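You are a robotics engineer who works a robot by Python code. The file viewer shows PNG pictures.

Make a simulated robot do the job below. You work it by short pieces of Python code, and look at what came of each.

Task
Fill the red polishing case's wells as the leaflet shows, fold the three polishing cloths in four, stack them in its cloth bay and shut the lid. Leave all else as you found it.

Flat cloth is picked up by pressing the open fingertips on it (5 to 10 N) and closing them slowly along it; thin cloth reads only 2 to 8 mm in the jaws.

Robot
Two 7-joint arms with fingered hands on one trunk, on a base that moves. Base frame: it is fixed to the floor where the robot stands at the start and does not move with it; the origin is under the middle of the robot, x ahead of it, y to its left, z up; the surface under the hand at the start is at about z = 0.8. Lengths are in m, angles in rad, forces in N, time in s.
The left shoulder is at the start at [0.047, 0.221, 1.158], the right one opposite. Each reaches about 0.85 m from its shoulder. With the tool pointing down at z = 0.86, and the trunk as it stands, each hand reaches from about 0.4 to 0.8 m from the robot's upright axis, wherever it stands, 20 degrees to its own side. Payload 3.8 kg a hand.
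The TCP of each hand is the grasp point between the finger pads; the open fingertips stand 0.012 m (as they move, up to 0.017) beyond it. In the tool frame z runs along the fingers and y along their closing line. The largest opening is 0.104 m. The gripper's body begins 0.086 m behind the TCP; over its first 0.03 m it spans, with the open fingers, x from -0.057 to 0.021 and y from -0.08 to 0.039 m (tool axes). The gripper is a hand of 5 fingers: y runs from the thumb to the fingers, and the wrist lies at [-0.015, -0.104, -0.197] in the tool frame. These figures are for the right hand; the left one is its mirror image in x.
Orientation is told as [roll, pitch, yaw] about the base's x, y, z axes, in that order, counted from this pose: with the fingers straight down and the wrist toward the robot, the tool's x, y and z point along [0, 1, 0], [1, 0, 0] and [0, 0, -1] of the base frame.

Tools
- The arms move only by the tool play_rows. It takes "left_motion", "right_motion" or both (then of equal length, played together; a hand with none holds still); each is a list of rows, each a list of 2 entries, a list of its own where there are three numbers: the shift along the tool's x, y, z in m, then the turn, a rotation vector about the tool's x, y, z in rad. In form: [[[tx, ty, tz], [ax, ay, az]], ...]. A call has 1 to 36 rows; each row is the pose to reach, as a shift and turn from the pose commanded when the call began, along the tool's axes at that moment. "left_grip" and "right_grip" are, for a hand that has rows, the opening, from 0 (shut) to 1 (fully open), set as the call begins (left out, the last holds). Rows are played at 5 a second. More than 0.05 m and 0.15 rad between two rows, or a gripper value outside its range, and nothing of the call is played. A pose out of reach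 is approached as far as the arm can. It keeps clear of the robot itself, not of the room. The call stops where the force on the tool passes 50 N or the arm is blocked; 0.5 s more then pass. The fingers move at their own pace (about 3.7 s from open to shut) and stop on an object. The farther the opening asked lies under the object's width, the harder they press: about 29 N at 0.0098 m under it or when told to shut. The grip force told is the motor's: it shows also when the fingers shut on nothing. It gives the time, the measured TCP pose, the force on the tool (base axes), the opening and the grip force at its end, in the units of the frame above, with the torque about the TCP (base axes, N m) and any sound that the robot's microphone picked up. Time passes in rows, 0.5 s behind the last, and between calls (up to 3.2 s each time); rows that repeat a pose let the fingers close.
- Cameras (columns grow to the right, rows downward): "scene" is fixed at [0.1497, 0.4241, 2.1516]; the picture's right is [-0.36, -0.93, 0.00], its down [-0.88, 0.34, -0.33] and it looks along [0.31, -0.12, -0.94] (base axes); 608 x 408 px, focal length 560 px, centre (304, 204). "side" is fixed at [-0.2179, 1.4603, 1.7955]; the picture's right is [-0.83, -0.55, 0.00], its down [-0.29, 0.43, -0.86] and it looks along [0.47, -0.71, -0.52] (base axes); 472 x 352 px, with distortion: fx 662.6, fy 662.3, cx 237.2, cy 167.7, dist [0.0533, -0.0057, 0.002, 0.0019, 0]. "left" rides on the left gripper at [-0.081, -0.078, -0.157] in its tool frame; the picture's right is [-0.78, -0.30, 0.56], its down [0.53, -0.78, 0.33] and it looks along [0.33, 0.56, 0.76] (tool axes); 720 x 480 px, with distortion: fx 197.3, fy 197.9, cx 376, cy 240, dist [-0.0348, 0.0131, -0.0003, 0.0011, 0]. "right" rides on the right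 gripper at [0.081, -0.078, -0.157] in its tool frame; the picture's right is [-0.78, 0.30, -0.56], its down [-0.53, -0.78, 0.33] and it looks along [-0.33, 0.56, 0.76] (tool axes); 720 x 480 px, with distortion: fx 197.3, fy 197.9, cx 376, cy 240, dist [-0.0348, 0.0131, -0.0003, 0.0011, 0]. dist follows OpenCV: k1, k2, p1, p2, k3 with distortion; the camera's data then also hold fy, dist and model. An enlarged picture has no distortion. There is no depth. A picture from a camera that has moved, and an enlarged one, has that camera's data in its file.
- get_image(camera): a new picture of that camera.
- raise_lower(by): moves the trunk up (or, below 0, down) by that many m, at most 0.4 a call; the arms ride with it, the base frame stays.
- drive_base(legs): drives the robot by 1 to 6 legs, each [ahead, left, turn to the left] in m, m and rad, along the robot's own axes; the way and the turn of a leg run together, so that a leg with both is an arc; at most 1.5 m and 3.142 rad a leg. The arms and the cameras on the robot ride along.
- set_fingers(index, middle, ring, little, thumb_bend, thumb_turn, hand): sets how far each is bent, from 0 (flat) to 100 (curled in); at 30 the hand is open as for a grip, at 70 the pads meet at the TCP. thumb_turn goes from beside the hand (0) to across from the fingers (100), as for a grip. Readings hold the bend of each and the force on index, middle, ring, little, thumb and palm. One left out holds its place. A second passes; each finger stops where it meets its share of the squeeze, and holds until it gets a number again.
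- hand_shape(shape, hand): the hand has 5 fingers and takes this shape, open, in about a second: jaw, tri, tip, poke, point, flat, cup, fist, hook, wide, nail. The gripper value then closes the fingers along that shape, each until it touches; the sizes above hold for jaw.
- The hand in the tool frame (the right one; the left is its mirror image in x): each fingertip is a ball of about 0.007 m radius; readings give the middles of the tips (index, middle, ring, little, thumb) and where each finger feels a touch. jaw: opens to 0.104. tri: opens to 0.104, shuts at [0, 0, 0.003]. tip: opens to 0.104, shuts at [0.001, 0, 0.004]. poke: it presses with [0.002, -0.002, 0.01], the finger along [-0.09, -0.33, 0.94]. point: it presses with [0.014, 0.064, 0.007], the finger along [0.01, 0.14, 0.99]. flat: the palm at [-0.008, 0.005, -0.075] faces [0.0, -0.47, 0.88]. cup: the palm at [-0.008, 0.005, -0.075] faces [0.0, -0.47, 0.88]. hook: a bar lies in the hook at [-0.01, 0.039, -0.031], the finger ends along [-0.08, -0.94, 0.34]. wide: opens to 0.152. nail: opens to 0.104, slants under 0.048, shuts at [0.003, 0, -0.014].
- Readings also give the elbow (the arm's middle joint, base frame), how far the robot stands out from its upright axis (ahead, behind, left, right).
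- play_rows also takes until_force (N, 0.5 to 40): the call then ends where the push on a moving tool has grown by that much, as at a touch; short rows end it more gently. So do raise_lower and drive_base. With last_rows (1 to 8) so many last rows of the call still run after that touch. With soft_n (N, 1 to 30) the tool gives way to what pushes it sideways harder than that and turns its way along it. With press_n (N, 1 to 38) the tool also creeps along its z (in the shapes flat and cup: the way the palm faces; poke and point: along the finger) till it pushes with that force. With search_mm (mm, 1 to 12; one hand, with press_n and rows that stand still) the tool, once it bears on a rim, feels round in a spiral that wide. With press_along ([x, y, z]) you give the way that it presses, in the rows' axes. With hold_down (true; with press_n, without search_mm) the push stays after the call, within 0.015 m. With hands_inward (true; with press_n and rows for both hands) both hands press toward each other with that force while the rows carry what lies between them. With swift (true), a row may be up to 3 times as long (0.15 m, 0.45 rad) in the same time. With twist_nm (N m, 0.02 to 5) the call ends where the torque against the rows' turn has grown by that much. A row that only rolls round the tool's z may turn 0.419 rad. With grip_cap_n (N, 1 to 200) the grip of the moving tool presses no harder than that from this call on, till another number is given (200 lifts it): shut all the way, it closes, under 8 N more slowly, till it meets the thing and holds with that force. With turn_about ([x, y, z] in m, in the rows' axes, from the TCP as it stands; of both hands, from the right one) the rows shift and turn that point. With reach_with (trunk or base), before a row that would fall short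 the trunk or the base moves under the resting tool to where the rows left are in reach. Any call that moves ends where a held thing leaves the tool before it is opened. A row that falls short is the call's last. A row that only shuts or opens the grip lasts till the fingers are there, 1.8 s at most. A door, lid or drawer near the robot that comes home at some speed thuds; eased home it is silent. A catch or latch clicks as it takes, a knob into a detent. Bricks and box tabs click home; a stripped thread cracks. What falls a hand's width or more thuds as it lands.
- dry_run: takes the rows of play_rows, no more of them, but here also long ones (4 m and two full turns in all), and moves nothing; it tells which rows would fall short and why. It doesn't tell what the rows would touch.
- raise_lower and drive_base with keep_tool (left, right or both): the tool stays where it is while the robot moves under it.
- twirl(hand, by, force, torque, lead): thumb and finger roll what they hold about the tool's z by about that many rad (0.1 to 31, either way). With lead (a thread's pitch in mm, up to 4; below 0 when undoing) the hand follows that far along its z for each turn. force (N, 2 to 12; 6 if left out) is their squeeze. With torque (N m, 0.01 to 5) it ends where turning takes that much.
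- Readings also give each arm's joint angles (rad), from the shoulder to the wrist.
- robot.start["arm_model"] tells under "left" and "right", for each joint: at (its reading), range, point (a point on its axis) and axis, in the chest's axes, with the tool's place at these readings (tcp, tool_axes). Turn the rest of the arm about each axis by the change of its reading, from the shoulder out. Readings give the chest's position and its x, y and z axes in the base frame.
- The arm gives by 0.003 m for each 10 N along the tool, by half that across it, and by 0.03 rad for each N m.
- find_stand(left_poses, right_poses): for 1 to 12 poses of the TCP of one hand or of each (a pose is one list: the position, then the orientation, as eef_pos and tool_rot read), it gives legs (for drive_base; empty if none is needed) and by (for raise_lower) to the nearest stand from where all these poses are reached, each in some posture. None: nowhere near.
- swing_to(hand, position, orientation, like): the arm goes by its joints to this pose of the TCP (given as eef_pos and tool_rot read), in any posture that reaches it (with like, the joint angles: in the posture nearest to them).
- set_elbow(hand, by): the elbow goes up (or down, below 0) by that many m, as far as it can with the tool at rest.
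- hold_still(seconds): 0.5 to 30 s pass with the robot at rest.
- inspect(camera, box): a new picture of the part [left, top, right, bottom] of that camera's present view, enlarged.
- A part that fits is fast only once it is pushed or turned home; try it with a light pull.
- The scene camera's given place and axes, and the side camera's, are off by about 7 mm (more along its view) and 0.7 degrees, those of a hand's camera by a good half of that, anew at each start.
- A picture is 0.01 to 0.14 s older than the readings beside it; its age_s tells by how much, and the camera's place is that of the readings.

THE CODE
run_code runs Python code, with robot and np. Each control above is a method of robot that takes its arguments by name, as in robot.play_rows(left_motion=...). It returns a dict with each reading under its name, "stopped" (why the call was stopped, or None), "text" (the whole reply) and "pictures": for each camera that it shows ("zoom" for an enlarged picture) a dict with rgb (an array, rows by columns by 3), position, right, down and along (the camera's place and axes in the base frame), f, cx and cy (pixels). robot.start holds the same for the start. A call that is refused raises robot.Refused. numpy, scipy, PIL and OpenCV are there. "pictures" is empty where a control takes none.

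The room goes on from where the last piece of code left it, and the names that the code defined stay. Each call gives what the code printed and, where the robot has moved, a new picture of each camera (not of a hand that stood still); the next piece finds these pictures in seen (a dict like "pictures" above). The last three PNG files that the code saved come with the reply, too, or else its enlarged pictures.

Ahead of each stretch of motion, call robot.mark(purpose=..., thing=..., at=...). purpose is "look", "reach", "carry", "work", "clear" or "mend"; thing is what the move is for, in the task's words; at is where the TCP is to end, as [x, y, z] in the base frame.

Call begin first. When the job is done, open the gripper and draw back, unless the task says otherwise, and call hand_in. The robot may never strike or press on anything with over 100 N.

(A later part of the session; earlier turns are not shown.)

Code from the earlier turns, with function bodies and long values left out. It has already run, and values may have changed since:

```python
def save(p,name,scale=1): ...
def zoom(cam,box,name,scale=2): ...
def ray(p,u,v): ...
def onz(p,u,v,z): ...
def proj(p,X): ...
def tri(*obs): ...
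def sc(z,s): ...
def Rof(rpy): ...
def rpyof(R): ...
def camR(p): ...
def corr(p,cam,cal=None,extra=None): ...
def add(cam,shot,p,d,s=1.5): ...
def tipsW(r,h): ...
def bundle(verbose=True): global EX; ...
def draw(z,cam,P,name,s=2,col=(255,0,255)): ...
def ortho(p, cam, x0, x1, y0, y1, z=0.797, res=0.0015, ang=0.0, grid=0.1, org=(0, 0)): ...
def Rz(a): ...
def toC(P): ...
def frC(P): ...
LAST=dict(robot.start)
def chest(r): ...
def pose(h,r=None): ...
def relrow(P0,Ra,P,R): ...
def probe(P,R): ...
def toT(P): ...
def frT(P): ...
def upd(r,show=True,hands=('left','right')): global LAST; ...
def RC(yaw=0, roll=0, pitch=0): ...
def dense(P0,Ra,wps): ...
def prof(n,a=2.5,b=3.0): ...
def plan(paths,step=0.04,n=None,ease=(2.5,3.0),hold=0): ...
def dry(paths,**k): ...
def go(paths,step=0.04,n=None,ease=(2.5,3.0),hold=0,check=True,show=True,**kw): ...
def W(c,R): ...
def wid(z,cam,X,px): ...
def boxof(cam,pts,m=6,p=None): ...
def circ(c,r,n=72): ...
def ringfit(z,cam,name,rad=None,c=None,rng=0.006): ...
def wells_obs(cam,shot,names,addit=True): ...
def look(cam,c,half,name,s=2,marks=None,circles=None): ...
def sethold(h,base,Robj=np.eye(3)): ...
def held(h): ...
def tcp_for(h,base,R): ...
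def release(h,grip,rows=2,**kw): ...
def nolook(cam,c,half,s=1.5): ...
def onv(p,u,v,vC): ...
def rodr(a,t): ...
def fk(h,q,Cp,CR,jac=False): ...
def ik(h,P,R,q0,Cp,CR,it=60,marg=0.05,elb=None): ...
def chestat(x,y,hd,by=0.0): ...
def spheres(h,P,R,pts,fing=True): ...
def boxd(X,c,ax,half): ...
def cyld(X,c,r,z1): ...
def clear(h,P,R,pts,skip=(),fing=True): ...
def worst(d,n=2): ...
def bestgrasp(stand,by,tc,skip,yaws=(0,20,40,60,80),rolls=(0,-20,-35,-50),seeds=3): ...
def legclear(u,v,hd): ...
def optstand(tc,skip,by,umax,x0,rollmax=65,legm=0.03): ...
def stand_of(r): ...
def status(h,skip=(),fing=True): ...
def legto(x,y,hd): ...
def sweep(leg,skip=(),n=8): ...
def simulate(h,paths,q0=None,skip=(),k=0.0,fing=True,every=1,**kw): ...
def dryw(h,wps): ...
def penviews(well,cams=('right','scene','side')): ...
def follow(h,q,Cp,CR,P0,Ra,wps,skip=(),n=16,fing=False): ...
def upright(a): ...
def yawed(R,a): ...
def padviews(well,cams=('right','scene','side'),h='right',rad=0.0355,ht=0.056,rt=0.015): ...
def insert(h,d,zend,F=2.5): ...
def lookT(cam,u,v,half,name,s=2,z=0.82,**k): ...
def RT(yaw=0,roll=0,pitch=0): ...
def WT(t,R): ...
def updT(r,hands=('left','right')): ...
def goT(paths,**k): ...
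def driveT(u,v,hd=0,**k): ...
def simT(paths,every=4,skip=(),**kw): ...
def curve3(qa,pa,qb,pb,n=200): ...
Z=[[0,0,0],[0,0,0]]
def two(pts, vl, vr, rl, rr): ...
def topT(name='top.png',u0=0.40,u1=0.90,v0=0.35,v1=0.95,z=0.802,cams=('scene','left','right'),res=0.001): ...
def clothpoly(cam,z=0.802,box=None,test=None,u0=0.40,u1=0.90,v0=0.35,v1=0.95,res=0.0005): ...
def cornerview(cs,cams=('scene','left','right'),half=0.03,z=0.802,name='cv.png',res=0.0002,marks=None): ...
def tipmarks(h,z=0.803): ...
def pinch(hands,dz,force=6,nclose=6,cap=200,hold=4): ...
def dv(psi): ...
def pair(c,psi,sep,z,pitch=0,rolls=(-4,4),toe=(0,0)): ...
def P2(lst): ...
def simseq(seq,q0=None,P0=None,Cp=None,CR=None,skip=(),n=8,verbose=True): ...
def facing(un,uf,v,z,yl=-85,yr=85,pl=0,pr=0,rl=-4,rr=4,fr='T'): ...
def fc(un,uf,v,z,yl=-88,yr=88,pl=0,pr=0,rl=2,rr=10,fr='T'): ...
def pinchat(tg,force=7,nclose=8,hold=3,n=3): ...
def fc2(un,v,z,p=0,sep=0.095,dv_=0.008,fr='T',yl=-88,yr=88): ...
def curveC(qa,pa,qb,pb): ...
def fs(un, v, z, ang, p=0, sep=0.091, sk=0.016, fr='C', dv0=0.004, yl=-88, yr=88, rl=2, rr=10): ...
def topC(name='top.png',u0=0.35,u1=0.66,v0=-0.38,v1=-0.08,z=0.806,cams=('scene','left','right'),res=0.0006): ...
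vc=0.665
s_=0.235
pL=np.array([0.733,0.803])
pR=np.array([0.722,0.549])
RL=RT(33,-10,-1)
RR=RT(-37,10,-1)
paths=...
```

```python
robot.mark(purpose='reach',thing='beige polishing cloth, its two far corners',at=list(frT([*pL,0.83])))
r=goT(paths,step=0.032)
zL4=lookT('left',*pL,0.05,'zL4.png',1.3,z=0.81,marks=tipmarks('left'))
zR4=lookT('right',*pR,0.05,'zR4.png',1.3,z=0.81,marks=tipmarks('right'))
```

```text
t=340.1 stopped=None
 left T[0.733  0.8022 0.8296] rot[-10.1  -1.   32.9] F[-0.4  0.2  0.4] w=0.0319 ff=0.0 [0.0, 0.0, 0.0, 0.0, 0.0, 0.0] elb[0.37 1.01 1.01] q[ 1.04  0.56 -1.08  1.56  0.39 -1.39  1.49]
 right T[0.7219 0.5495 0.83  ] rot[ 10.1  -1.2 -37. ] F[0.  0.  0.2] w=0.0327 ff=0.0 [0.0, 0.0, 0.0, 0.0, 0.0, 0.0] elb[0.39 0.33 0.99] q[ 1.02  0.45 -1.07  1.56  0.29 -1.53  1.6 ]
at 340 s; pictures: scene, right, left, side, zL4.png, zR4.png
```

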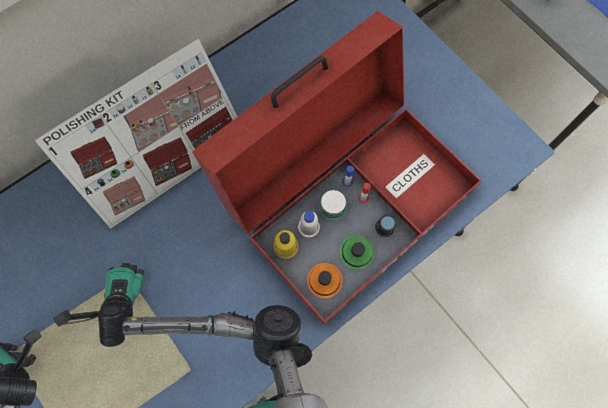

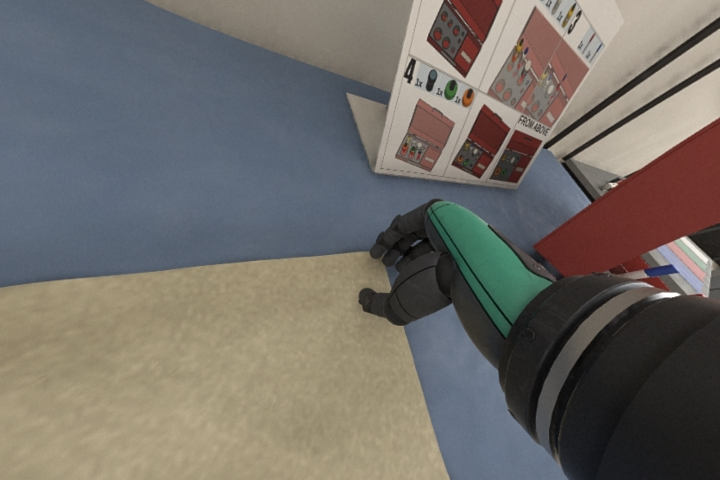

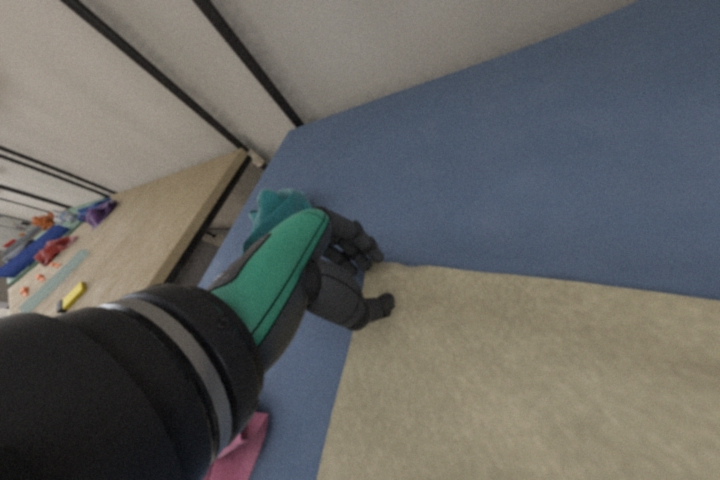

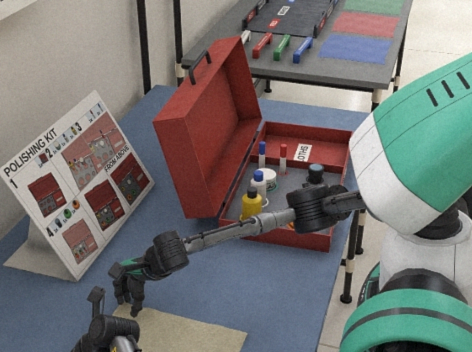

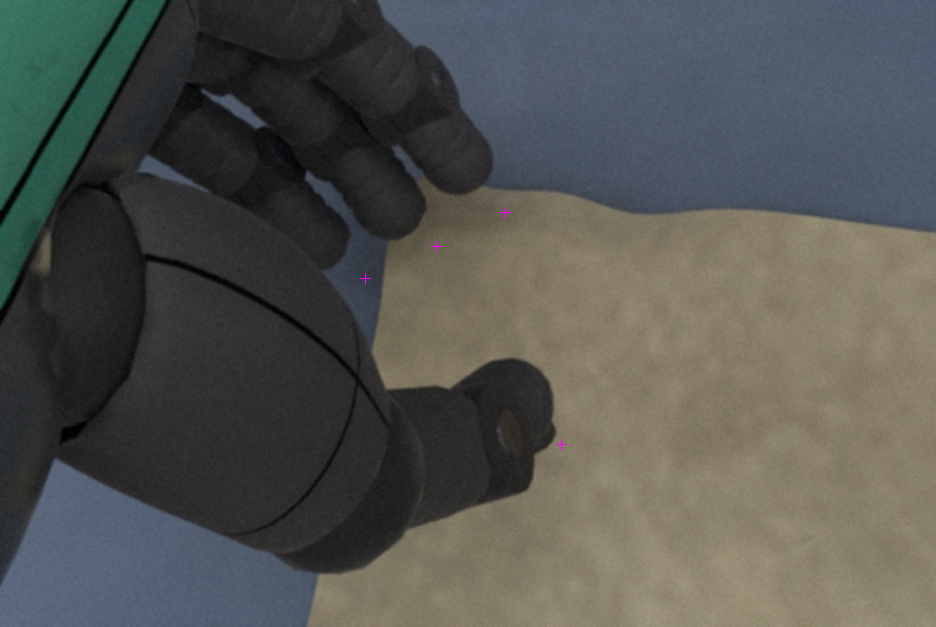

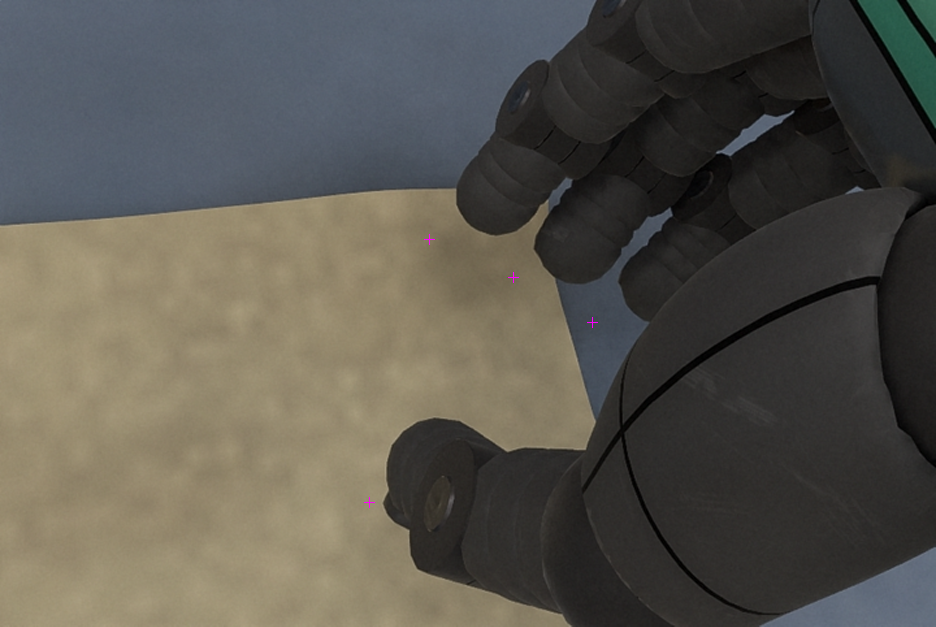

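```python
r=pinchat({'left':WT([0.731,0.8025,0.8175],RL),'right':WT([0.722,0.548,0.8175],RR)},force=6,nclose=6)
zL4=lookT('left',*pL,0.05,'zL4.png',1.3,z=0.81)
zR4=lookT('right',*pR,0.05,'zR4.png',1.3,z=0.81)
pl,pr=toT(pose('left')[0]),toT(pose('right')[0]); SEP=np.linalg.norm(pl-pr); print(SEP)
```

```text
t=341.8 stopped=None
 left T[0.7313 0.8013 0.8152] rot[-10.2  -1.3  33.3] F[-0.7  1.1  7.2] w=0.0304 ff=0.0 [0.1, 0.4, 0.1, 0.0, 0.1, 0.1] elb[0.37 1.01 1.  ] q[ 1.02  0.55 -1.09  1.54  0.36 -1.36  1.51]
 right T[0.723  0.5486 0.8159] rot[ 10.1  -1.6 -37.5] F[ 0.7 -0.9  7. ] w=0.0289 ff=0.1 [0.1, 0.1, 0.0, 0.0, 0.0, 0.1] elb[0.39 0.33 0.99] q[ 1.    0.44 -1.07  1.53  0.26 -1.5   1.61]
  * left_mean force: [-0.37, 0.91, 6.6]
  * left_touch: [None, [0.015, 0.0203, 0.0119], None, None, None]
  * right_mean force: [0.91, -0.59, 7.47]
t=344.9 stopped=None
 left T[0.7317 0.8016 0.8148] rot[-10.1  -1.2  33.2] F[0.5 0.7 4.8] w=0.0000 ff=28.4 [0.0, 0.0, 1.4, 0.1, 0.0, 0.0] elb[0.37 1.01 1.  ] q[ 1.02  0.55 -1.09  1.54  0.36 -1.37  1.51]
 right T[0.7224 0.5495 0.8167] rot[ 10.1  -1.2 -37.4] F[0.7 0.7 5.8] w=0.0000 ff=28.9 [0.0, 0.0, 0.0, 0.1, 0.0, 0.0] elb[0.39 0.33 0.99] q[ 1.    0.44 -1.07  1.54  0.27 -1.51  1.61]
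  * left_mean force: [0.7, 0.58, 5.49]
  * left_touch: [None, None, [0.0308, -0.0028, 0.0079], None, None]
  * right_mean force: [0.03, 1.32, 6.68]
left [[-0.007, 0.002, 0.004], [0.0126, -0.0004, 0.0029], [0.0274, -0.001, -0.0004], [0.0433, 0.0014, -0.0118], [0.0024, 0.007, 0.001]]
right [[0.0067, 0.0016, 0.0042], [-0.0138, 0.0028, 0.0035], [-0.0271, 0.0, 0.0015], [-0.0433, 0.0018, -0.0126], [-0.0018, 0.0028, 0.0014]]
0.25224735875723253
at 346 s; pictures: scene, right, left, side, zL4.png, zR4.png
```

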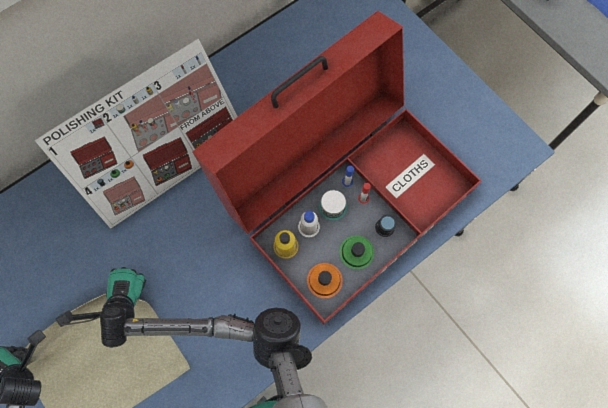

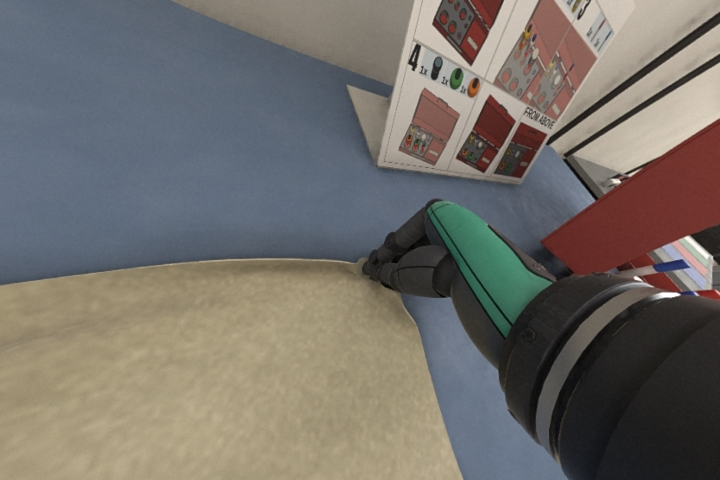

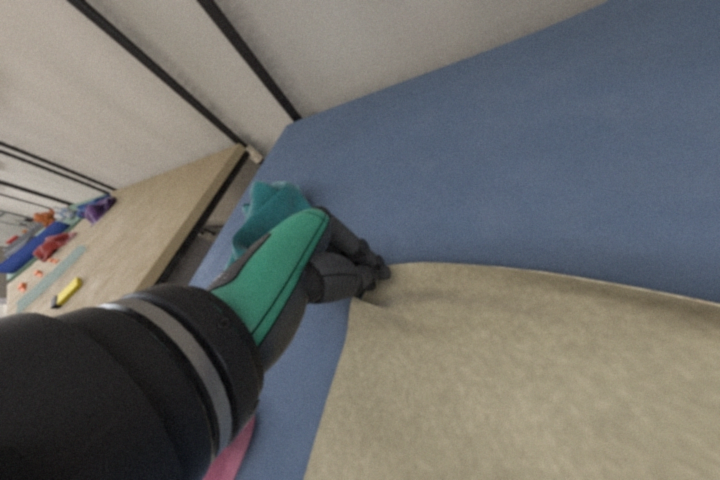

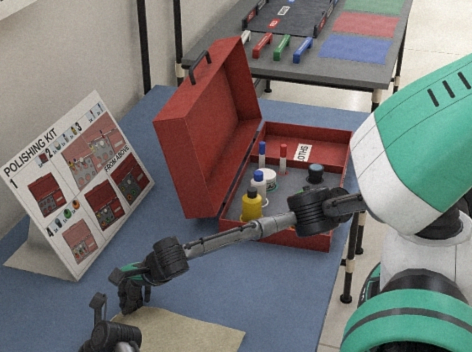

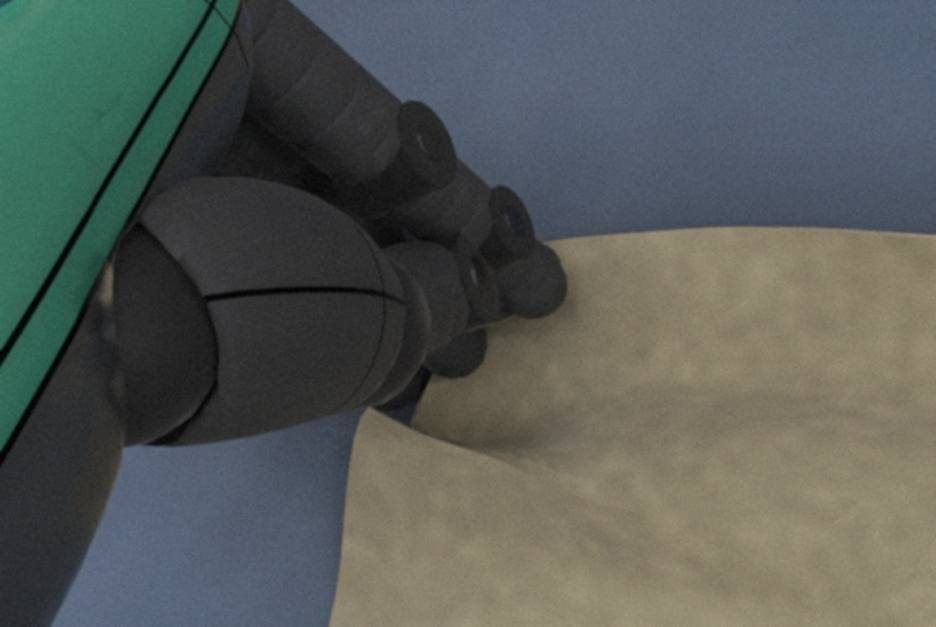

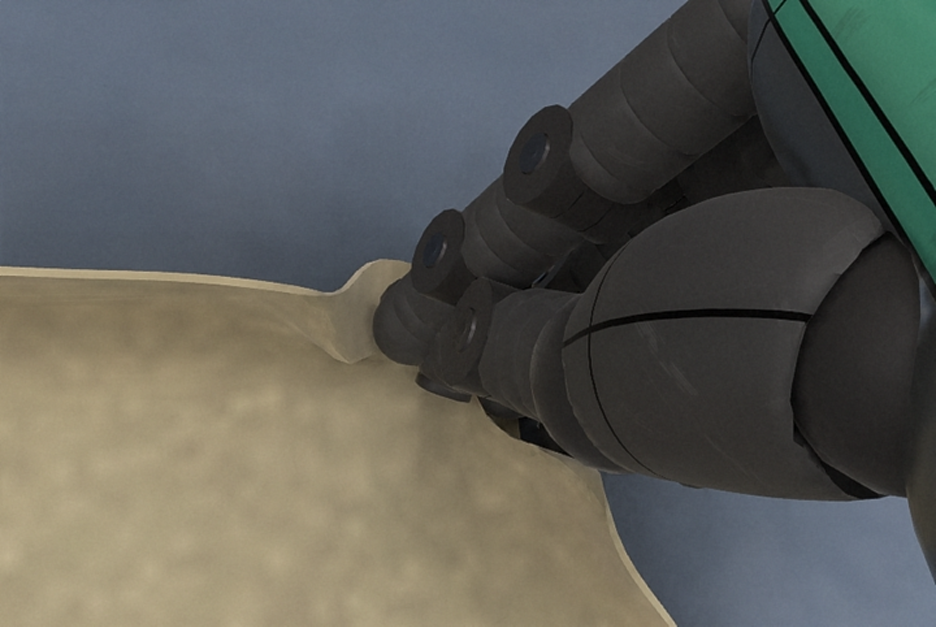

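```python
def share(h,r=None):
    r=r or LAST; R=Rof(r[h+'_tool_rot']); F=np.array(r.get(h+'_mean force',r[h+'_wrist_force'])); Tq=np.array(r[h+'_wrist_torque'])
    print(h,'F tool',np.round(R.T@F,2),'T tool',np.round(R.T@Tq,3),'T base',Tq,'tips',np.round(toT(tipsW(r,h))[[0,1,2,4],2],4))
for h in ('left','right'): share(h)
robot.mark(purpose='mend',thing='beige polishing cloth, pinch the corners again',at=list(pose('left')[0]))
r=updT(robot.play_rows(left_motion=[Z]*7,right_motion=[Z]*7,left_grip=0.33,right_grip=0.33,press_n=4))
for h in ('left','right'): share(h); print(r[h+'_fingertips'])
zL4=lookT('left',*pL,0.05,'zL4.png',1.3,z=0.81)
zR4=lookT('right',*pR,0.05,'zR4.png',1.3,z=0.81)
zD=lookT('side',*pR,0.05,'zD.png',1.5,z=0.82)
```

```text
left F tool [-1.12  1.01 -5.36] T tool [-0.009  0.026  0.043] T base [ 0.03  0.01 -0.04] tips [0.8121 0.8097 0.8103 0.8135]
right F tool [ 2.4  -0.3  -6.37] T tool [ 0.022 -0.029 -0.007] T base [-0.02  0.03  0.01] tips [0.8138 0.8109 0.8105 0.8151]
t=348.7 stopped=None
 left T[0.731  0.8012 0.8151] rot[-10.2  -1.2  33.3] F[-0.9 -0.3  3.9] w=0.0342 ff=0.0 [0.0, 0.0, 0.0, 0.0, 0.0, 0.0] elb[0.37 1.01 1.  ] q[ 1.02  0.56 -1.09  1.54  0.36 -1.37  1.51]
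 right T[0.7219 0.5484 0.8161] rot[ 10.   -1.3 -37.4] F[0.2 0.3 3.2] w=0.0338 ff=0.0 [0.0, 0.0, 0.0, 0.1, 0.0, 0.0] elb[0.39 0.33 0.99] q[ 1.    0.44 -1.07  1.54  0.26 -1.51  1.61]
  * left_mean force: [0.26, 0.35, 4.45]
  * right_mean force: [0.68, 0.04, 4.41]
left F tool [-0.76  0.53 -4.37] T tool [ 0.003 -0.014  0.009] T base [-0.01 -0.01 -0.01] tips [0.8121 0.8097 0.8107 0.8114]
[[-0.0056, 0.0238, 0.0046], [0.0108, 0.0228, 0.004], [0.0262, 0.0245, 0.0003], [0.0429, 0.0272, -0.0137], [-0.0001, -0.0261, 0.0032]]
right F tool [ 1.04  0.72 -4.28] T tool [-0.028 -0.066  0.014] T base [-0.07  0.   -0.02] tips [0.8135 0.8105 0.8113 0.8123]
[[0.0061, 0.0242, 0.0043], [-0.0106, 0.0242, 0.0044], [-0.0281, 0.0251, 0.0005], [-0.0428, 0.0259, -0.0123], [0.0002, -0.024, 0.0033]]
at 349 s; pictures: scene, right, left, side, zL4.png, zR4.png, zD.png
```

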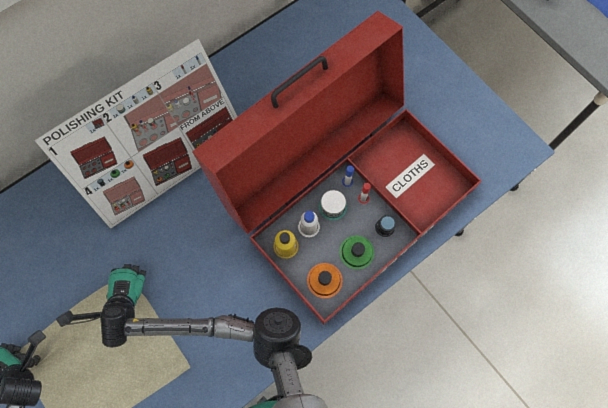

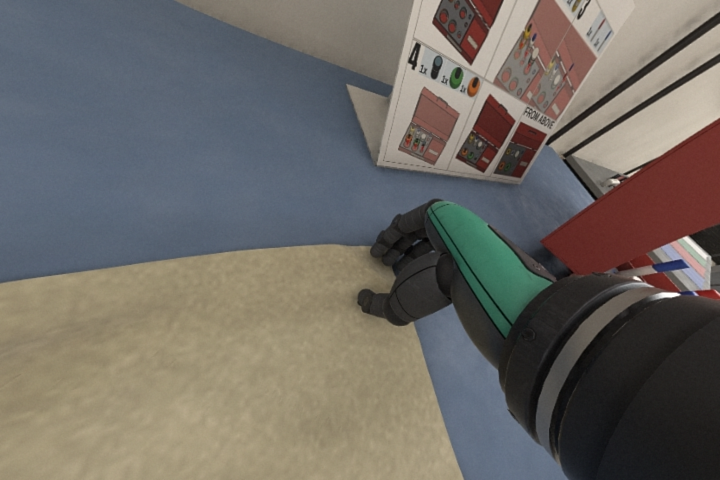

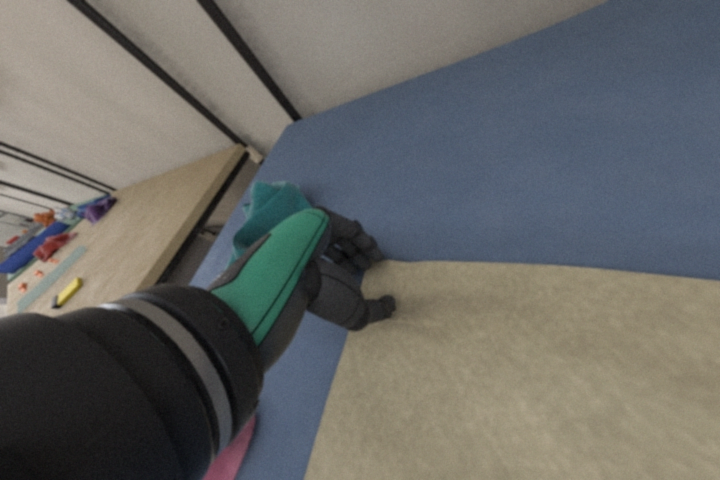

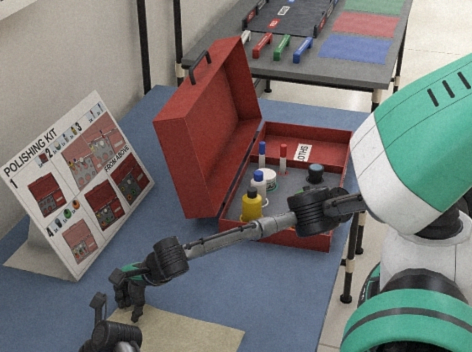

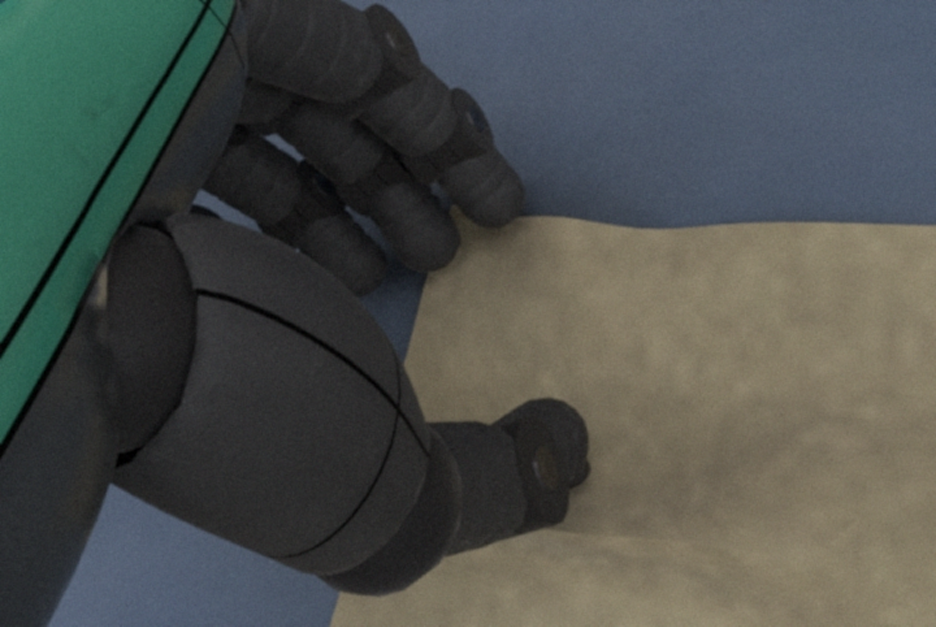

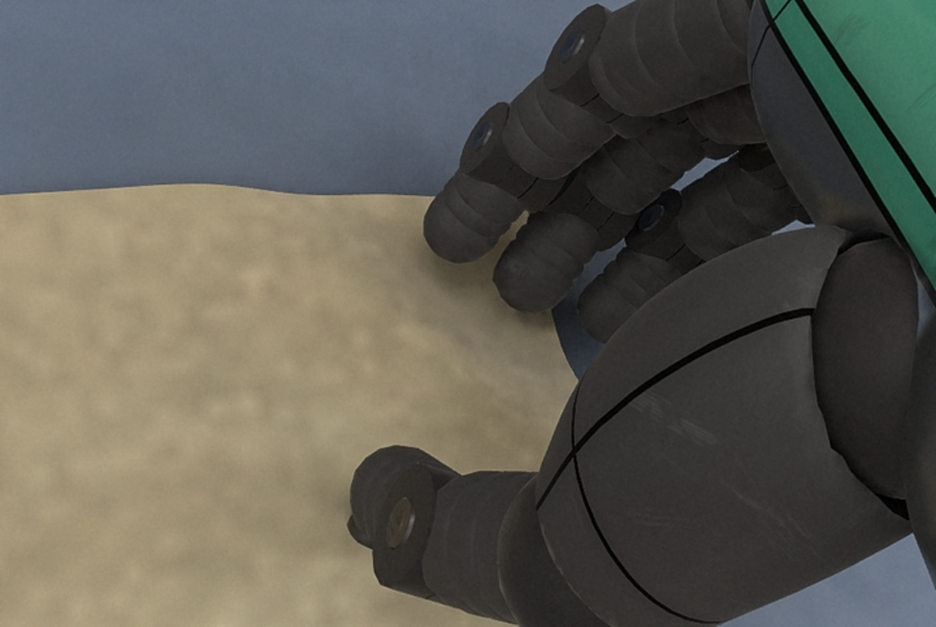

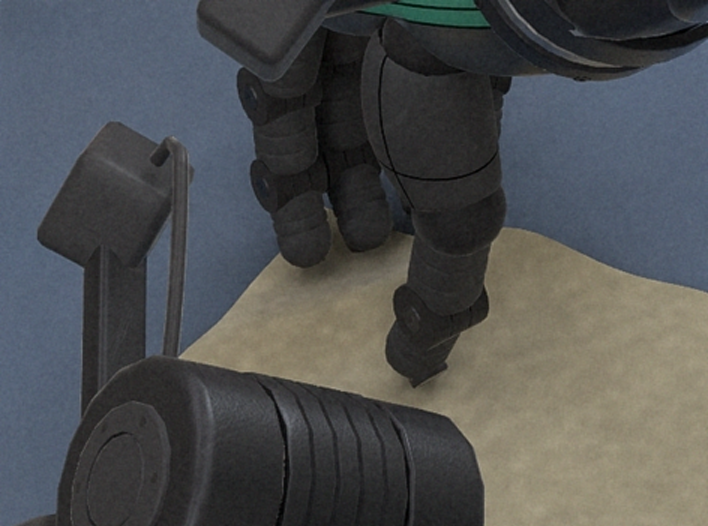

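```python
def closeshift(sh,n=5,hold=3,force=6,cap=15):
    # sh: {hand: shift along tool y while the fingers close}
    kw={}
    for h,s in sh.items():
        rows=[[[0,s*(i+1)/n,0],[0,0,0]] for i in range(n)]; kw[h+'_motion']=rows+[rows[-1]]*hold; kw[h+'_grip']=0.0
    r=updT(robot.play_rows(**kw,press_n=force,grip_cap_n=cap),tuple(sh))
    for h in sh: print(h,r[h+'_fingertips'])
    return r
r=closeshift({'left':-0.015,'right':-0.015})
zL4=lookT('left',*pL,0.05,'zL4.png',1.3,z=0.81)
zR4=lookT('right',*pR,0.05,'zR4.png',1.3,z=0.81)
zD=lookT('side',*pR,0.05,'zD.png',1.5,z=0.82)
```

```text
t=350.8 stopped=None
 left T[0.7187 0.7938 0.8148] rot[-10.2  -1.2  33.3] F[0.4 0.2 4.3] w=0.0000 ff=15.1 [0.2, 0.1, 1.1, 0.0, 0.1, 0.0] elb[0.37 1.01 1.  ] q[ 1.    0.56 -1.09  1.59  0.35 -1.4   1.53]
 right T[0.7104 0.558  0.8157] rot[ 10.   -1.3 -37.4] F[-0.6  0.3  6.3] w=0.0000 ff=14.5 [0.1, 0.1, 0.1, 0.0, 0.0, 0.1] elb[0.38 0.33 0.98] q[ 0.98  0.44 -1.08  1.57  0.25 -1.54  1.63]
  * left_mean force: [0.14, 0.43, 6.25]
  * left_touch: [None, None, [0.0318, -0.0016, 0.0081], None, None]
  * right_mean force: [0.57, -0.43, 5.54]
left [[-0.0055, 0.001, 0.0036], [0.0107, 0.0012, 0.0026], [0.0267, -0.0001, 0.0002], [0.043, 0.0019, -0.0117], [0.0022, -0.0045, 0.0035]]
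right [[0.0061, 0.0033, 0.0054], [-0.0113, 0.0041, 0.0037], [-0.0278, -0.0004, -0.0002], [-0.0428, 0.0019, -0.0125], [0.0, -0.0102, 0.0039]]
at 351 s; pictures: scene, right, left, side, zL4.png, zR4.png, zD.png
```

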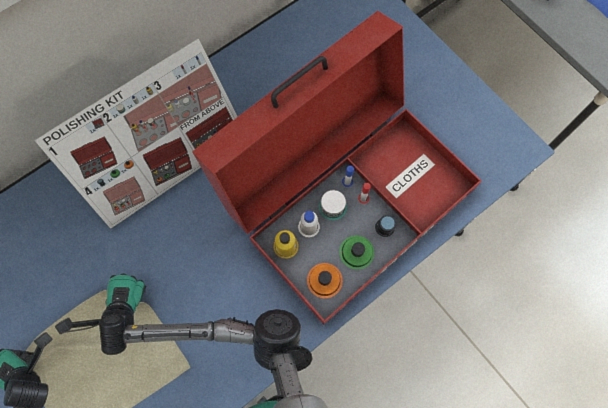

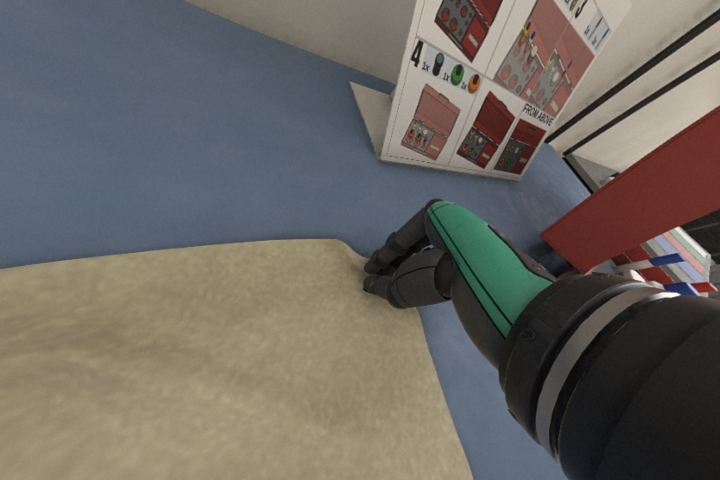

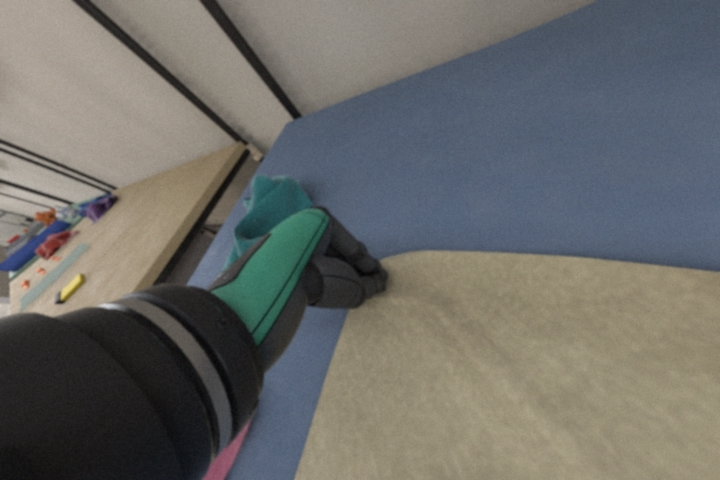

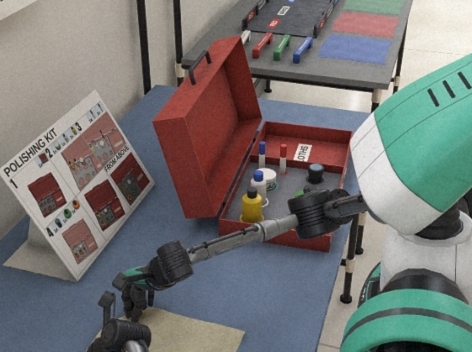

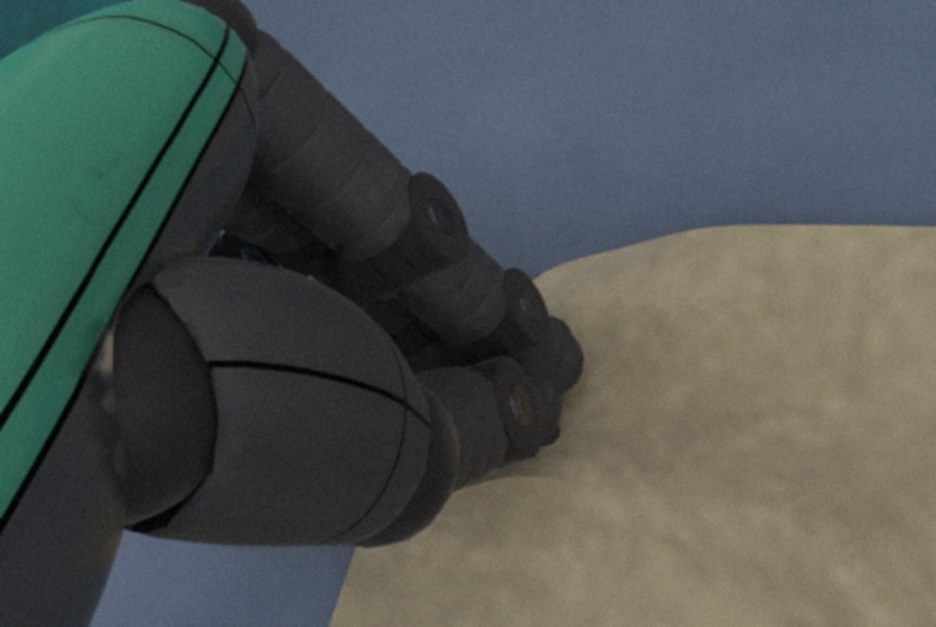

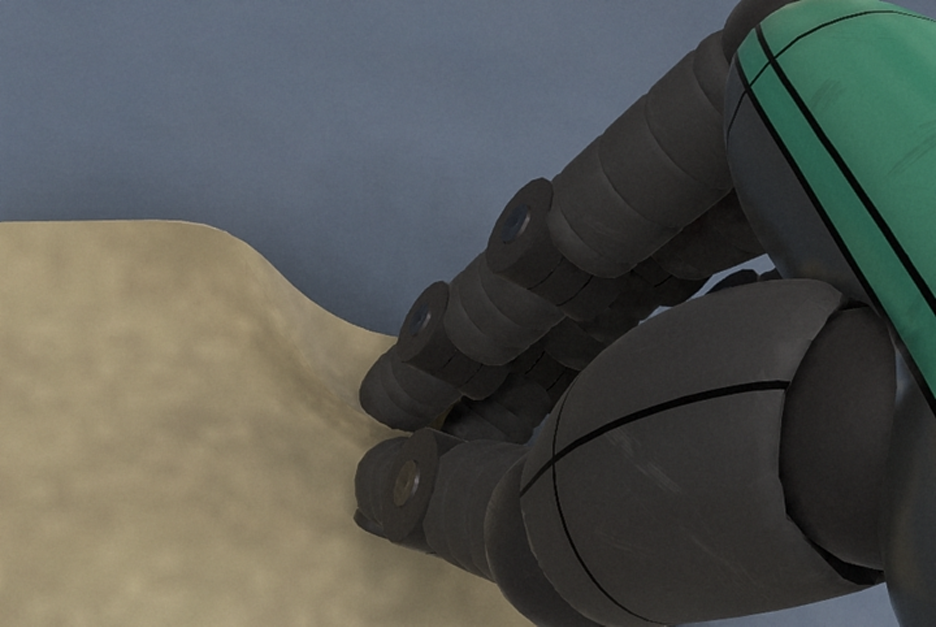

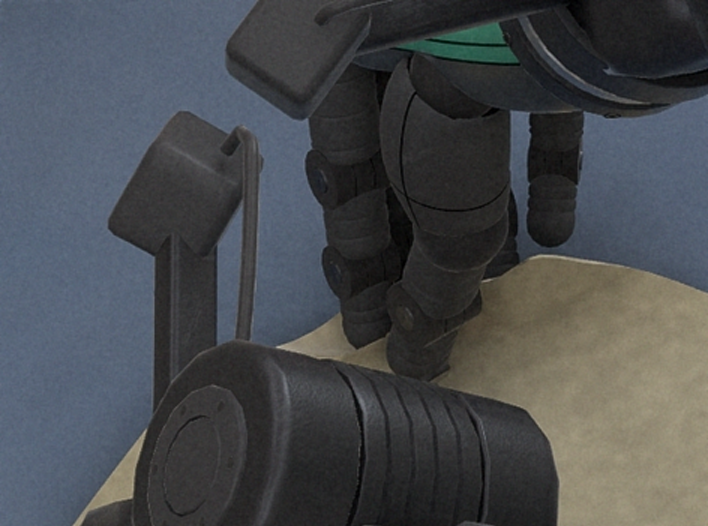

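```python
topT('top.png',0.38,0.98,0.40,1.22,res=0.0012)
lookT('left',0.725,0.80,0.06,'l.png',s=2,z=0.81)
lookT('right',0.72,0.55,0.06,'r.png',s=2,z=0.81)
print(LAST['text'])
```

```text
t: 350.8
left_eef_pos: [0.4645, 0.9648, 0.8148]
left_tool_rot: [-0.178, -0.021, 0.869]
left_wrist_force: [0.3, 0.3, 4.3]
left_mean force: [0.14, 0.43, 6.25]
left_wrist_torque: [-0.02, 0.01, -0.03]
left_gripper_width: 0.0
left_finger_force: 15.1
left_shape: jaw
left_bend: [70.0, 72.0, 72.0, 72.0, 70.0, 100.0]
left_finger forces: [0.2, 0.1, 1.1, 0.0, 0.1, 0.0]
left_fingertips: [[-0.0055, 0.001, 0.0036], [0.0107, 0.0012, 0.0026], [0.0267, -0.0001, 0.0002], [0.043, 0.0019, -0.0117], [0.0022, -0.0045, 0.0035]]
left_touch: [-, -, [0.0318, -0.0016, 0.0081], -, -]
left_joint angles: [1.002, 0.56, -1.091, 1.592, 0.347, -1.398, 1.532]
left_elbow: [0.068, 1.0701, 0.999]
right_eef_pos: [0.5233, 0.7363, 0.8157]
right_tool_rot: [0.174, -0.023, -0.366]
right_wrist_force: [-0.7, 0.1, 6.3]
right_mean force: [0.57, -0.43, 5.54]
right_wrist_torque: [0.0, 0.04, -0.01]
right_gripper_width: 0.0
right_finger_force: 14.5
right_shape: jaw
right_bend: [69.0, 71.0, 72.0, 72.0, 70.0, 100.0]
right_finger forces: [0.1, 0.1, 0.1, 0.0, 0.0, 0.1]
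right_fingertips: [[0.0061, 0.0033, 0.0054], [-0.0113, 0.0041, 0.0037], [-0.0278, -0.0004, -0.0002], [-0.0428, 0.0019, -0.0125], [0.0, -0.0102, 0.0039]]
right_joint angles: [0.979, 0.435, -1.075, 1.573, 0.251, -1.539, 1.628]
right_elbow: [0.274, 0.4279, 0.9849]
left joints allow a turn about the tool's z of: [2.618, -1.571]
right joints allow a turn about the tool's z of: [1.571, -2.967]
trunk travel left (down, up): [-0.235, 0.222]
robot x, y, heading: [-0.0739, 0.6562, 0.297]
stands out: [0.64, 0.38, 0.43, 0.4]
chest position: [-0.066, 0.6582, 1.162]
chest axes: [[0.9473, 0.2933, -0.129], [-0.2958, 0.9552, 0.0], [0.1232, 0.0382, 0.9916]]
at 351 s; pictures: l.png, r.png
```

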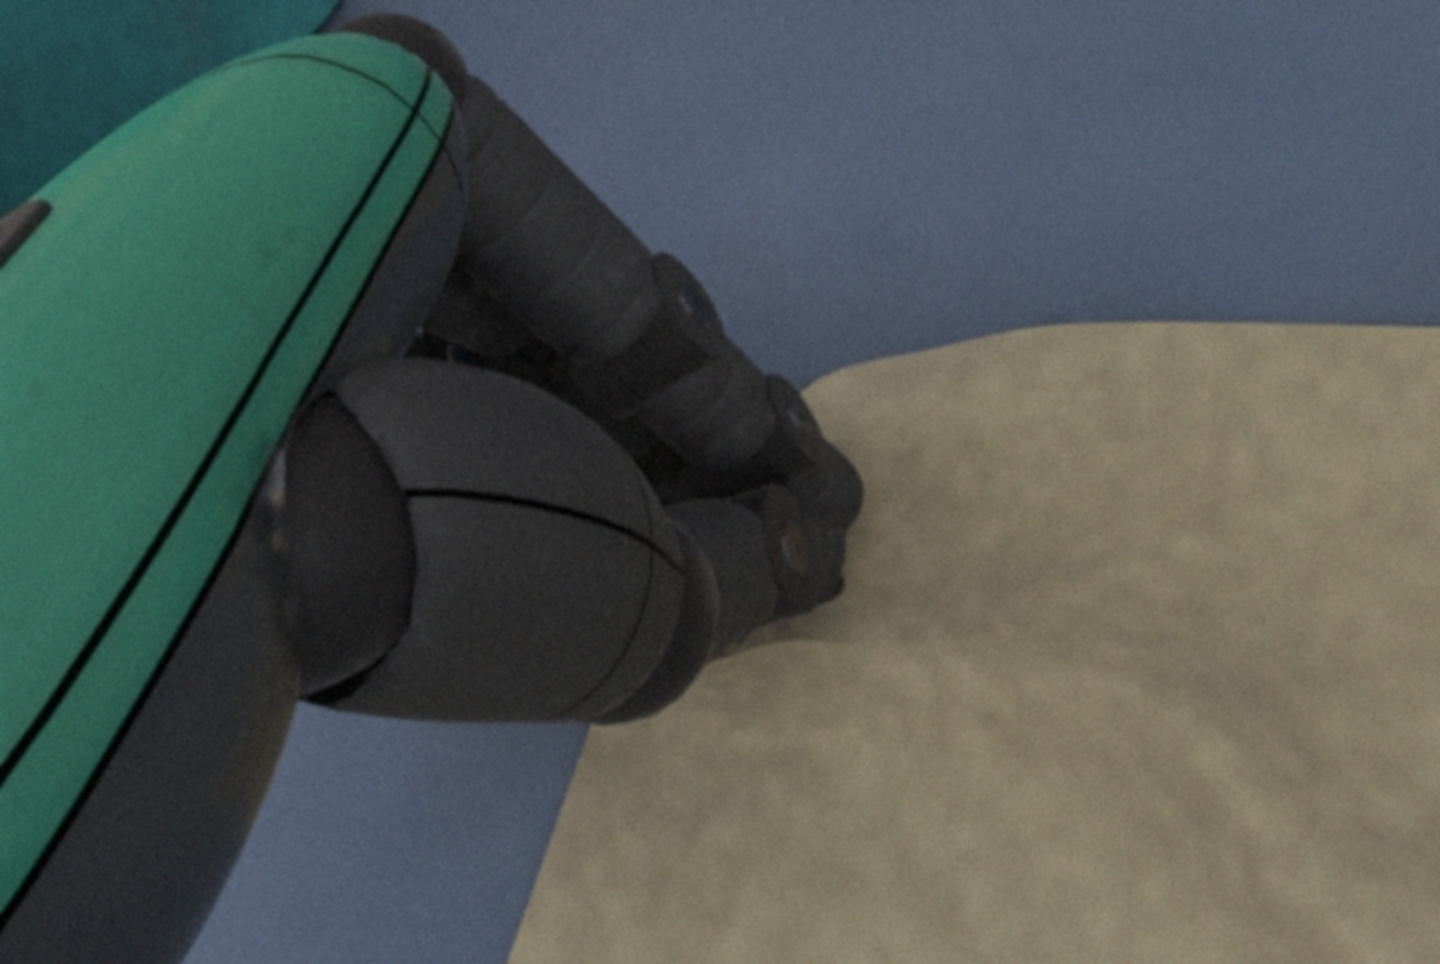

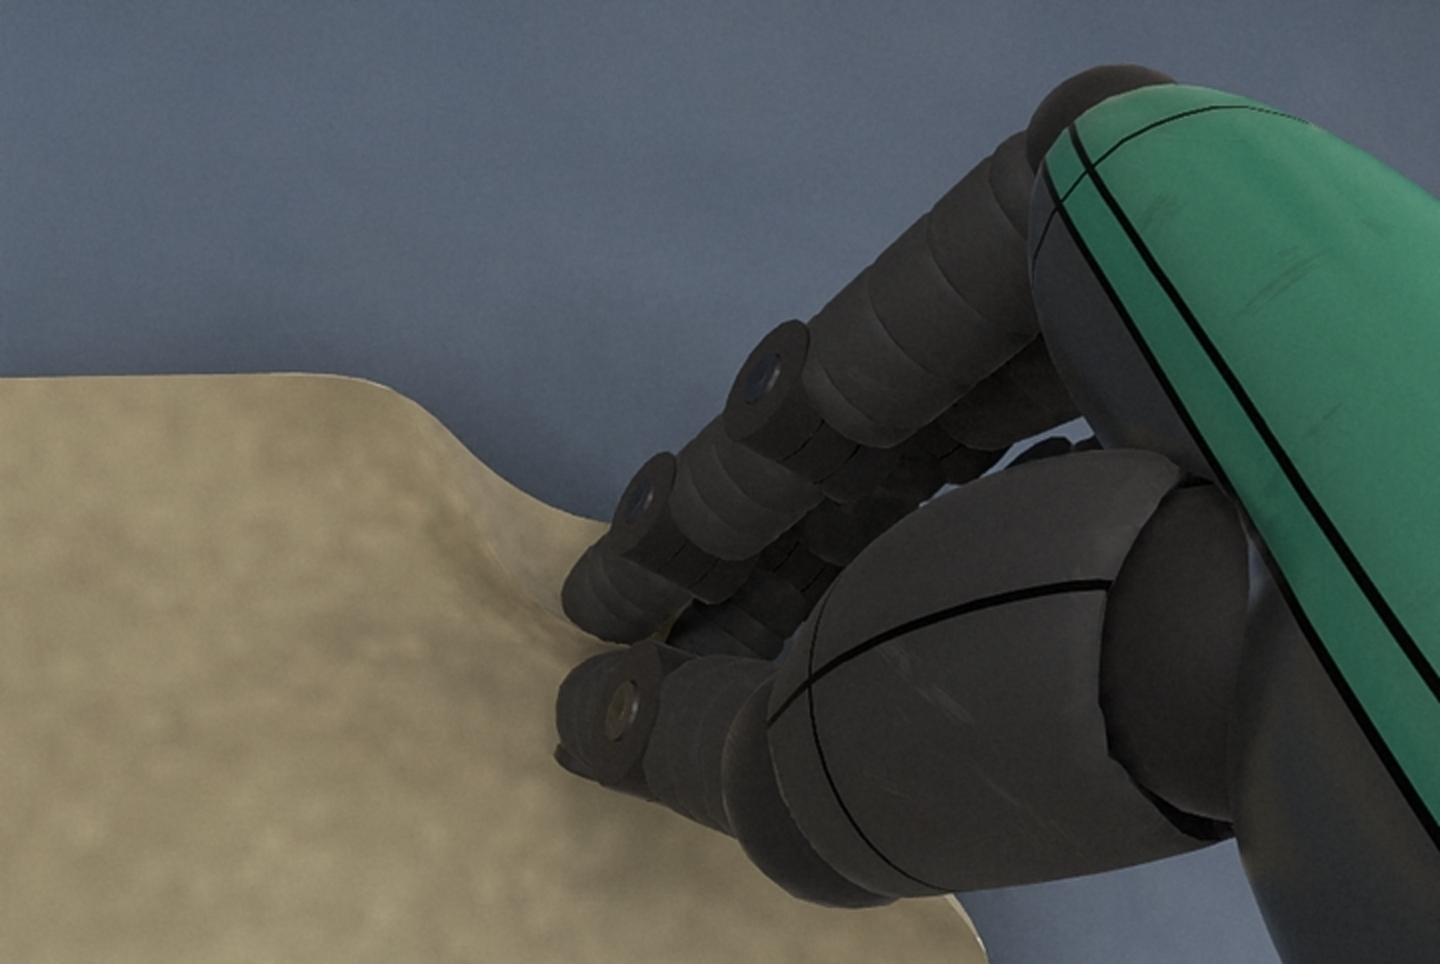

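View top.png

```text
The path top.png is not an absolute path, it should start with `/`. Maybe you meant /top.png?
```

```python
import os; print(os.getcwd())
topT('top2.png',0.38,0.98,0.40,1.22,res=0.001,cams=('scene',))
p=robot.get_image(camera='scene')['pictures']['scene']; save(p,'sc.png',2)
p=robot.get_image(camera='side')['pictures']['side']; save(p,'sd.png',2)
```

```text
/workdir/runs/start0
at 351 s; pictures: top2.png, sc.png, sd.png
```

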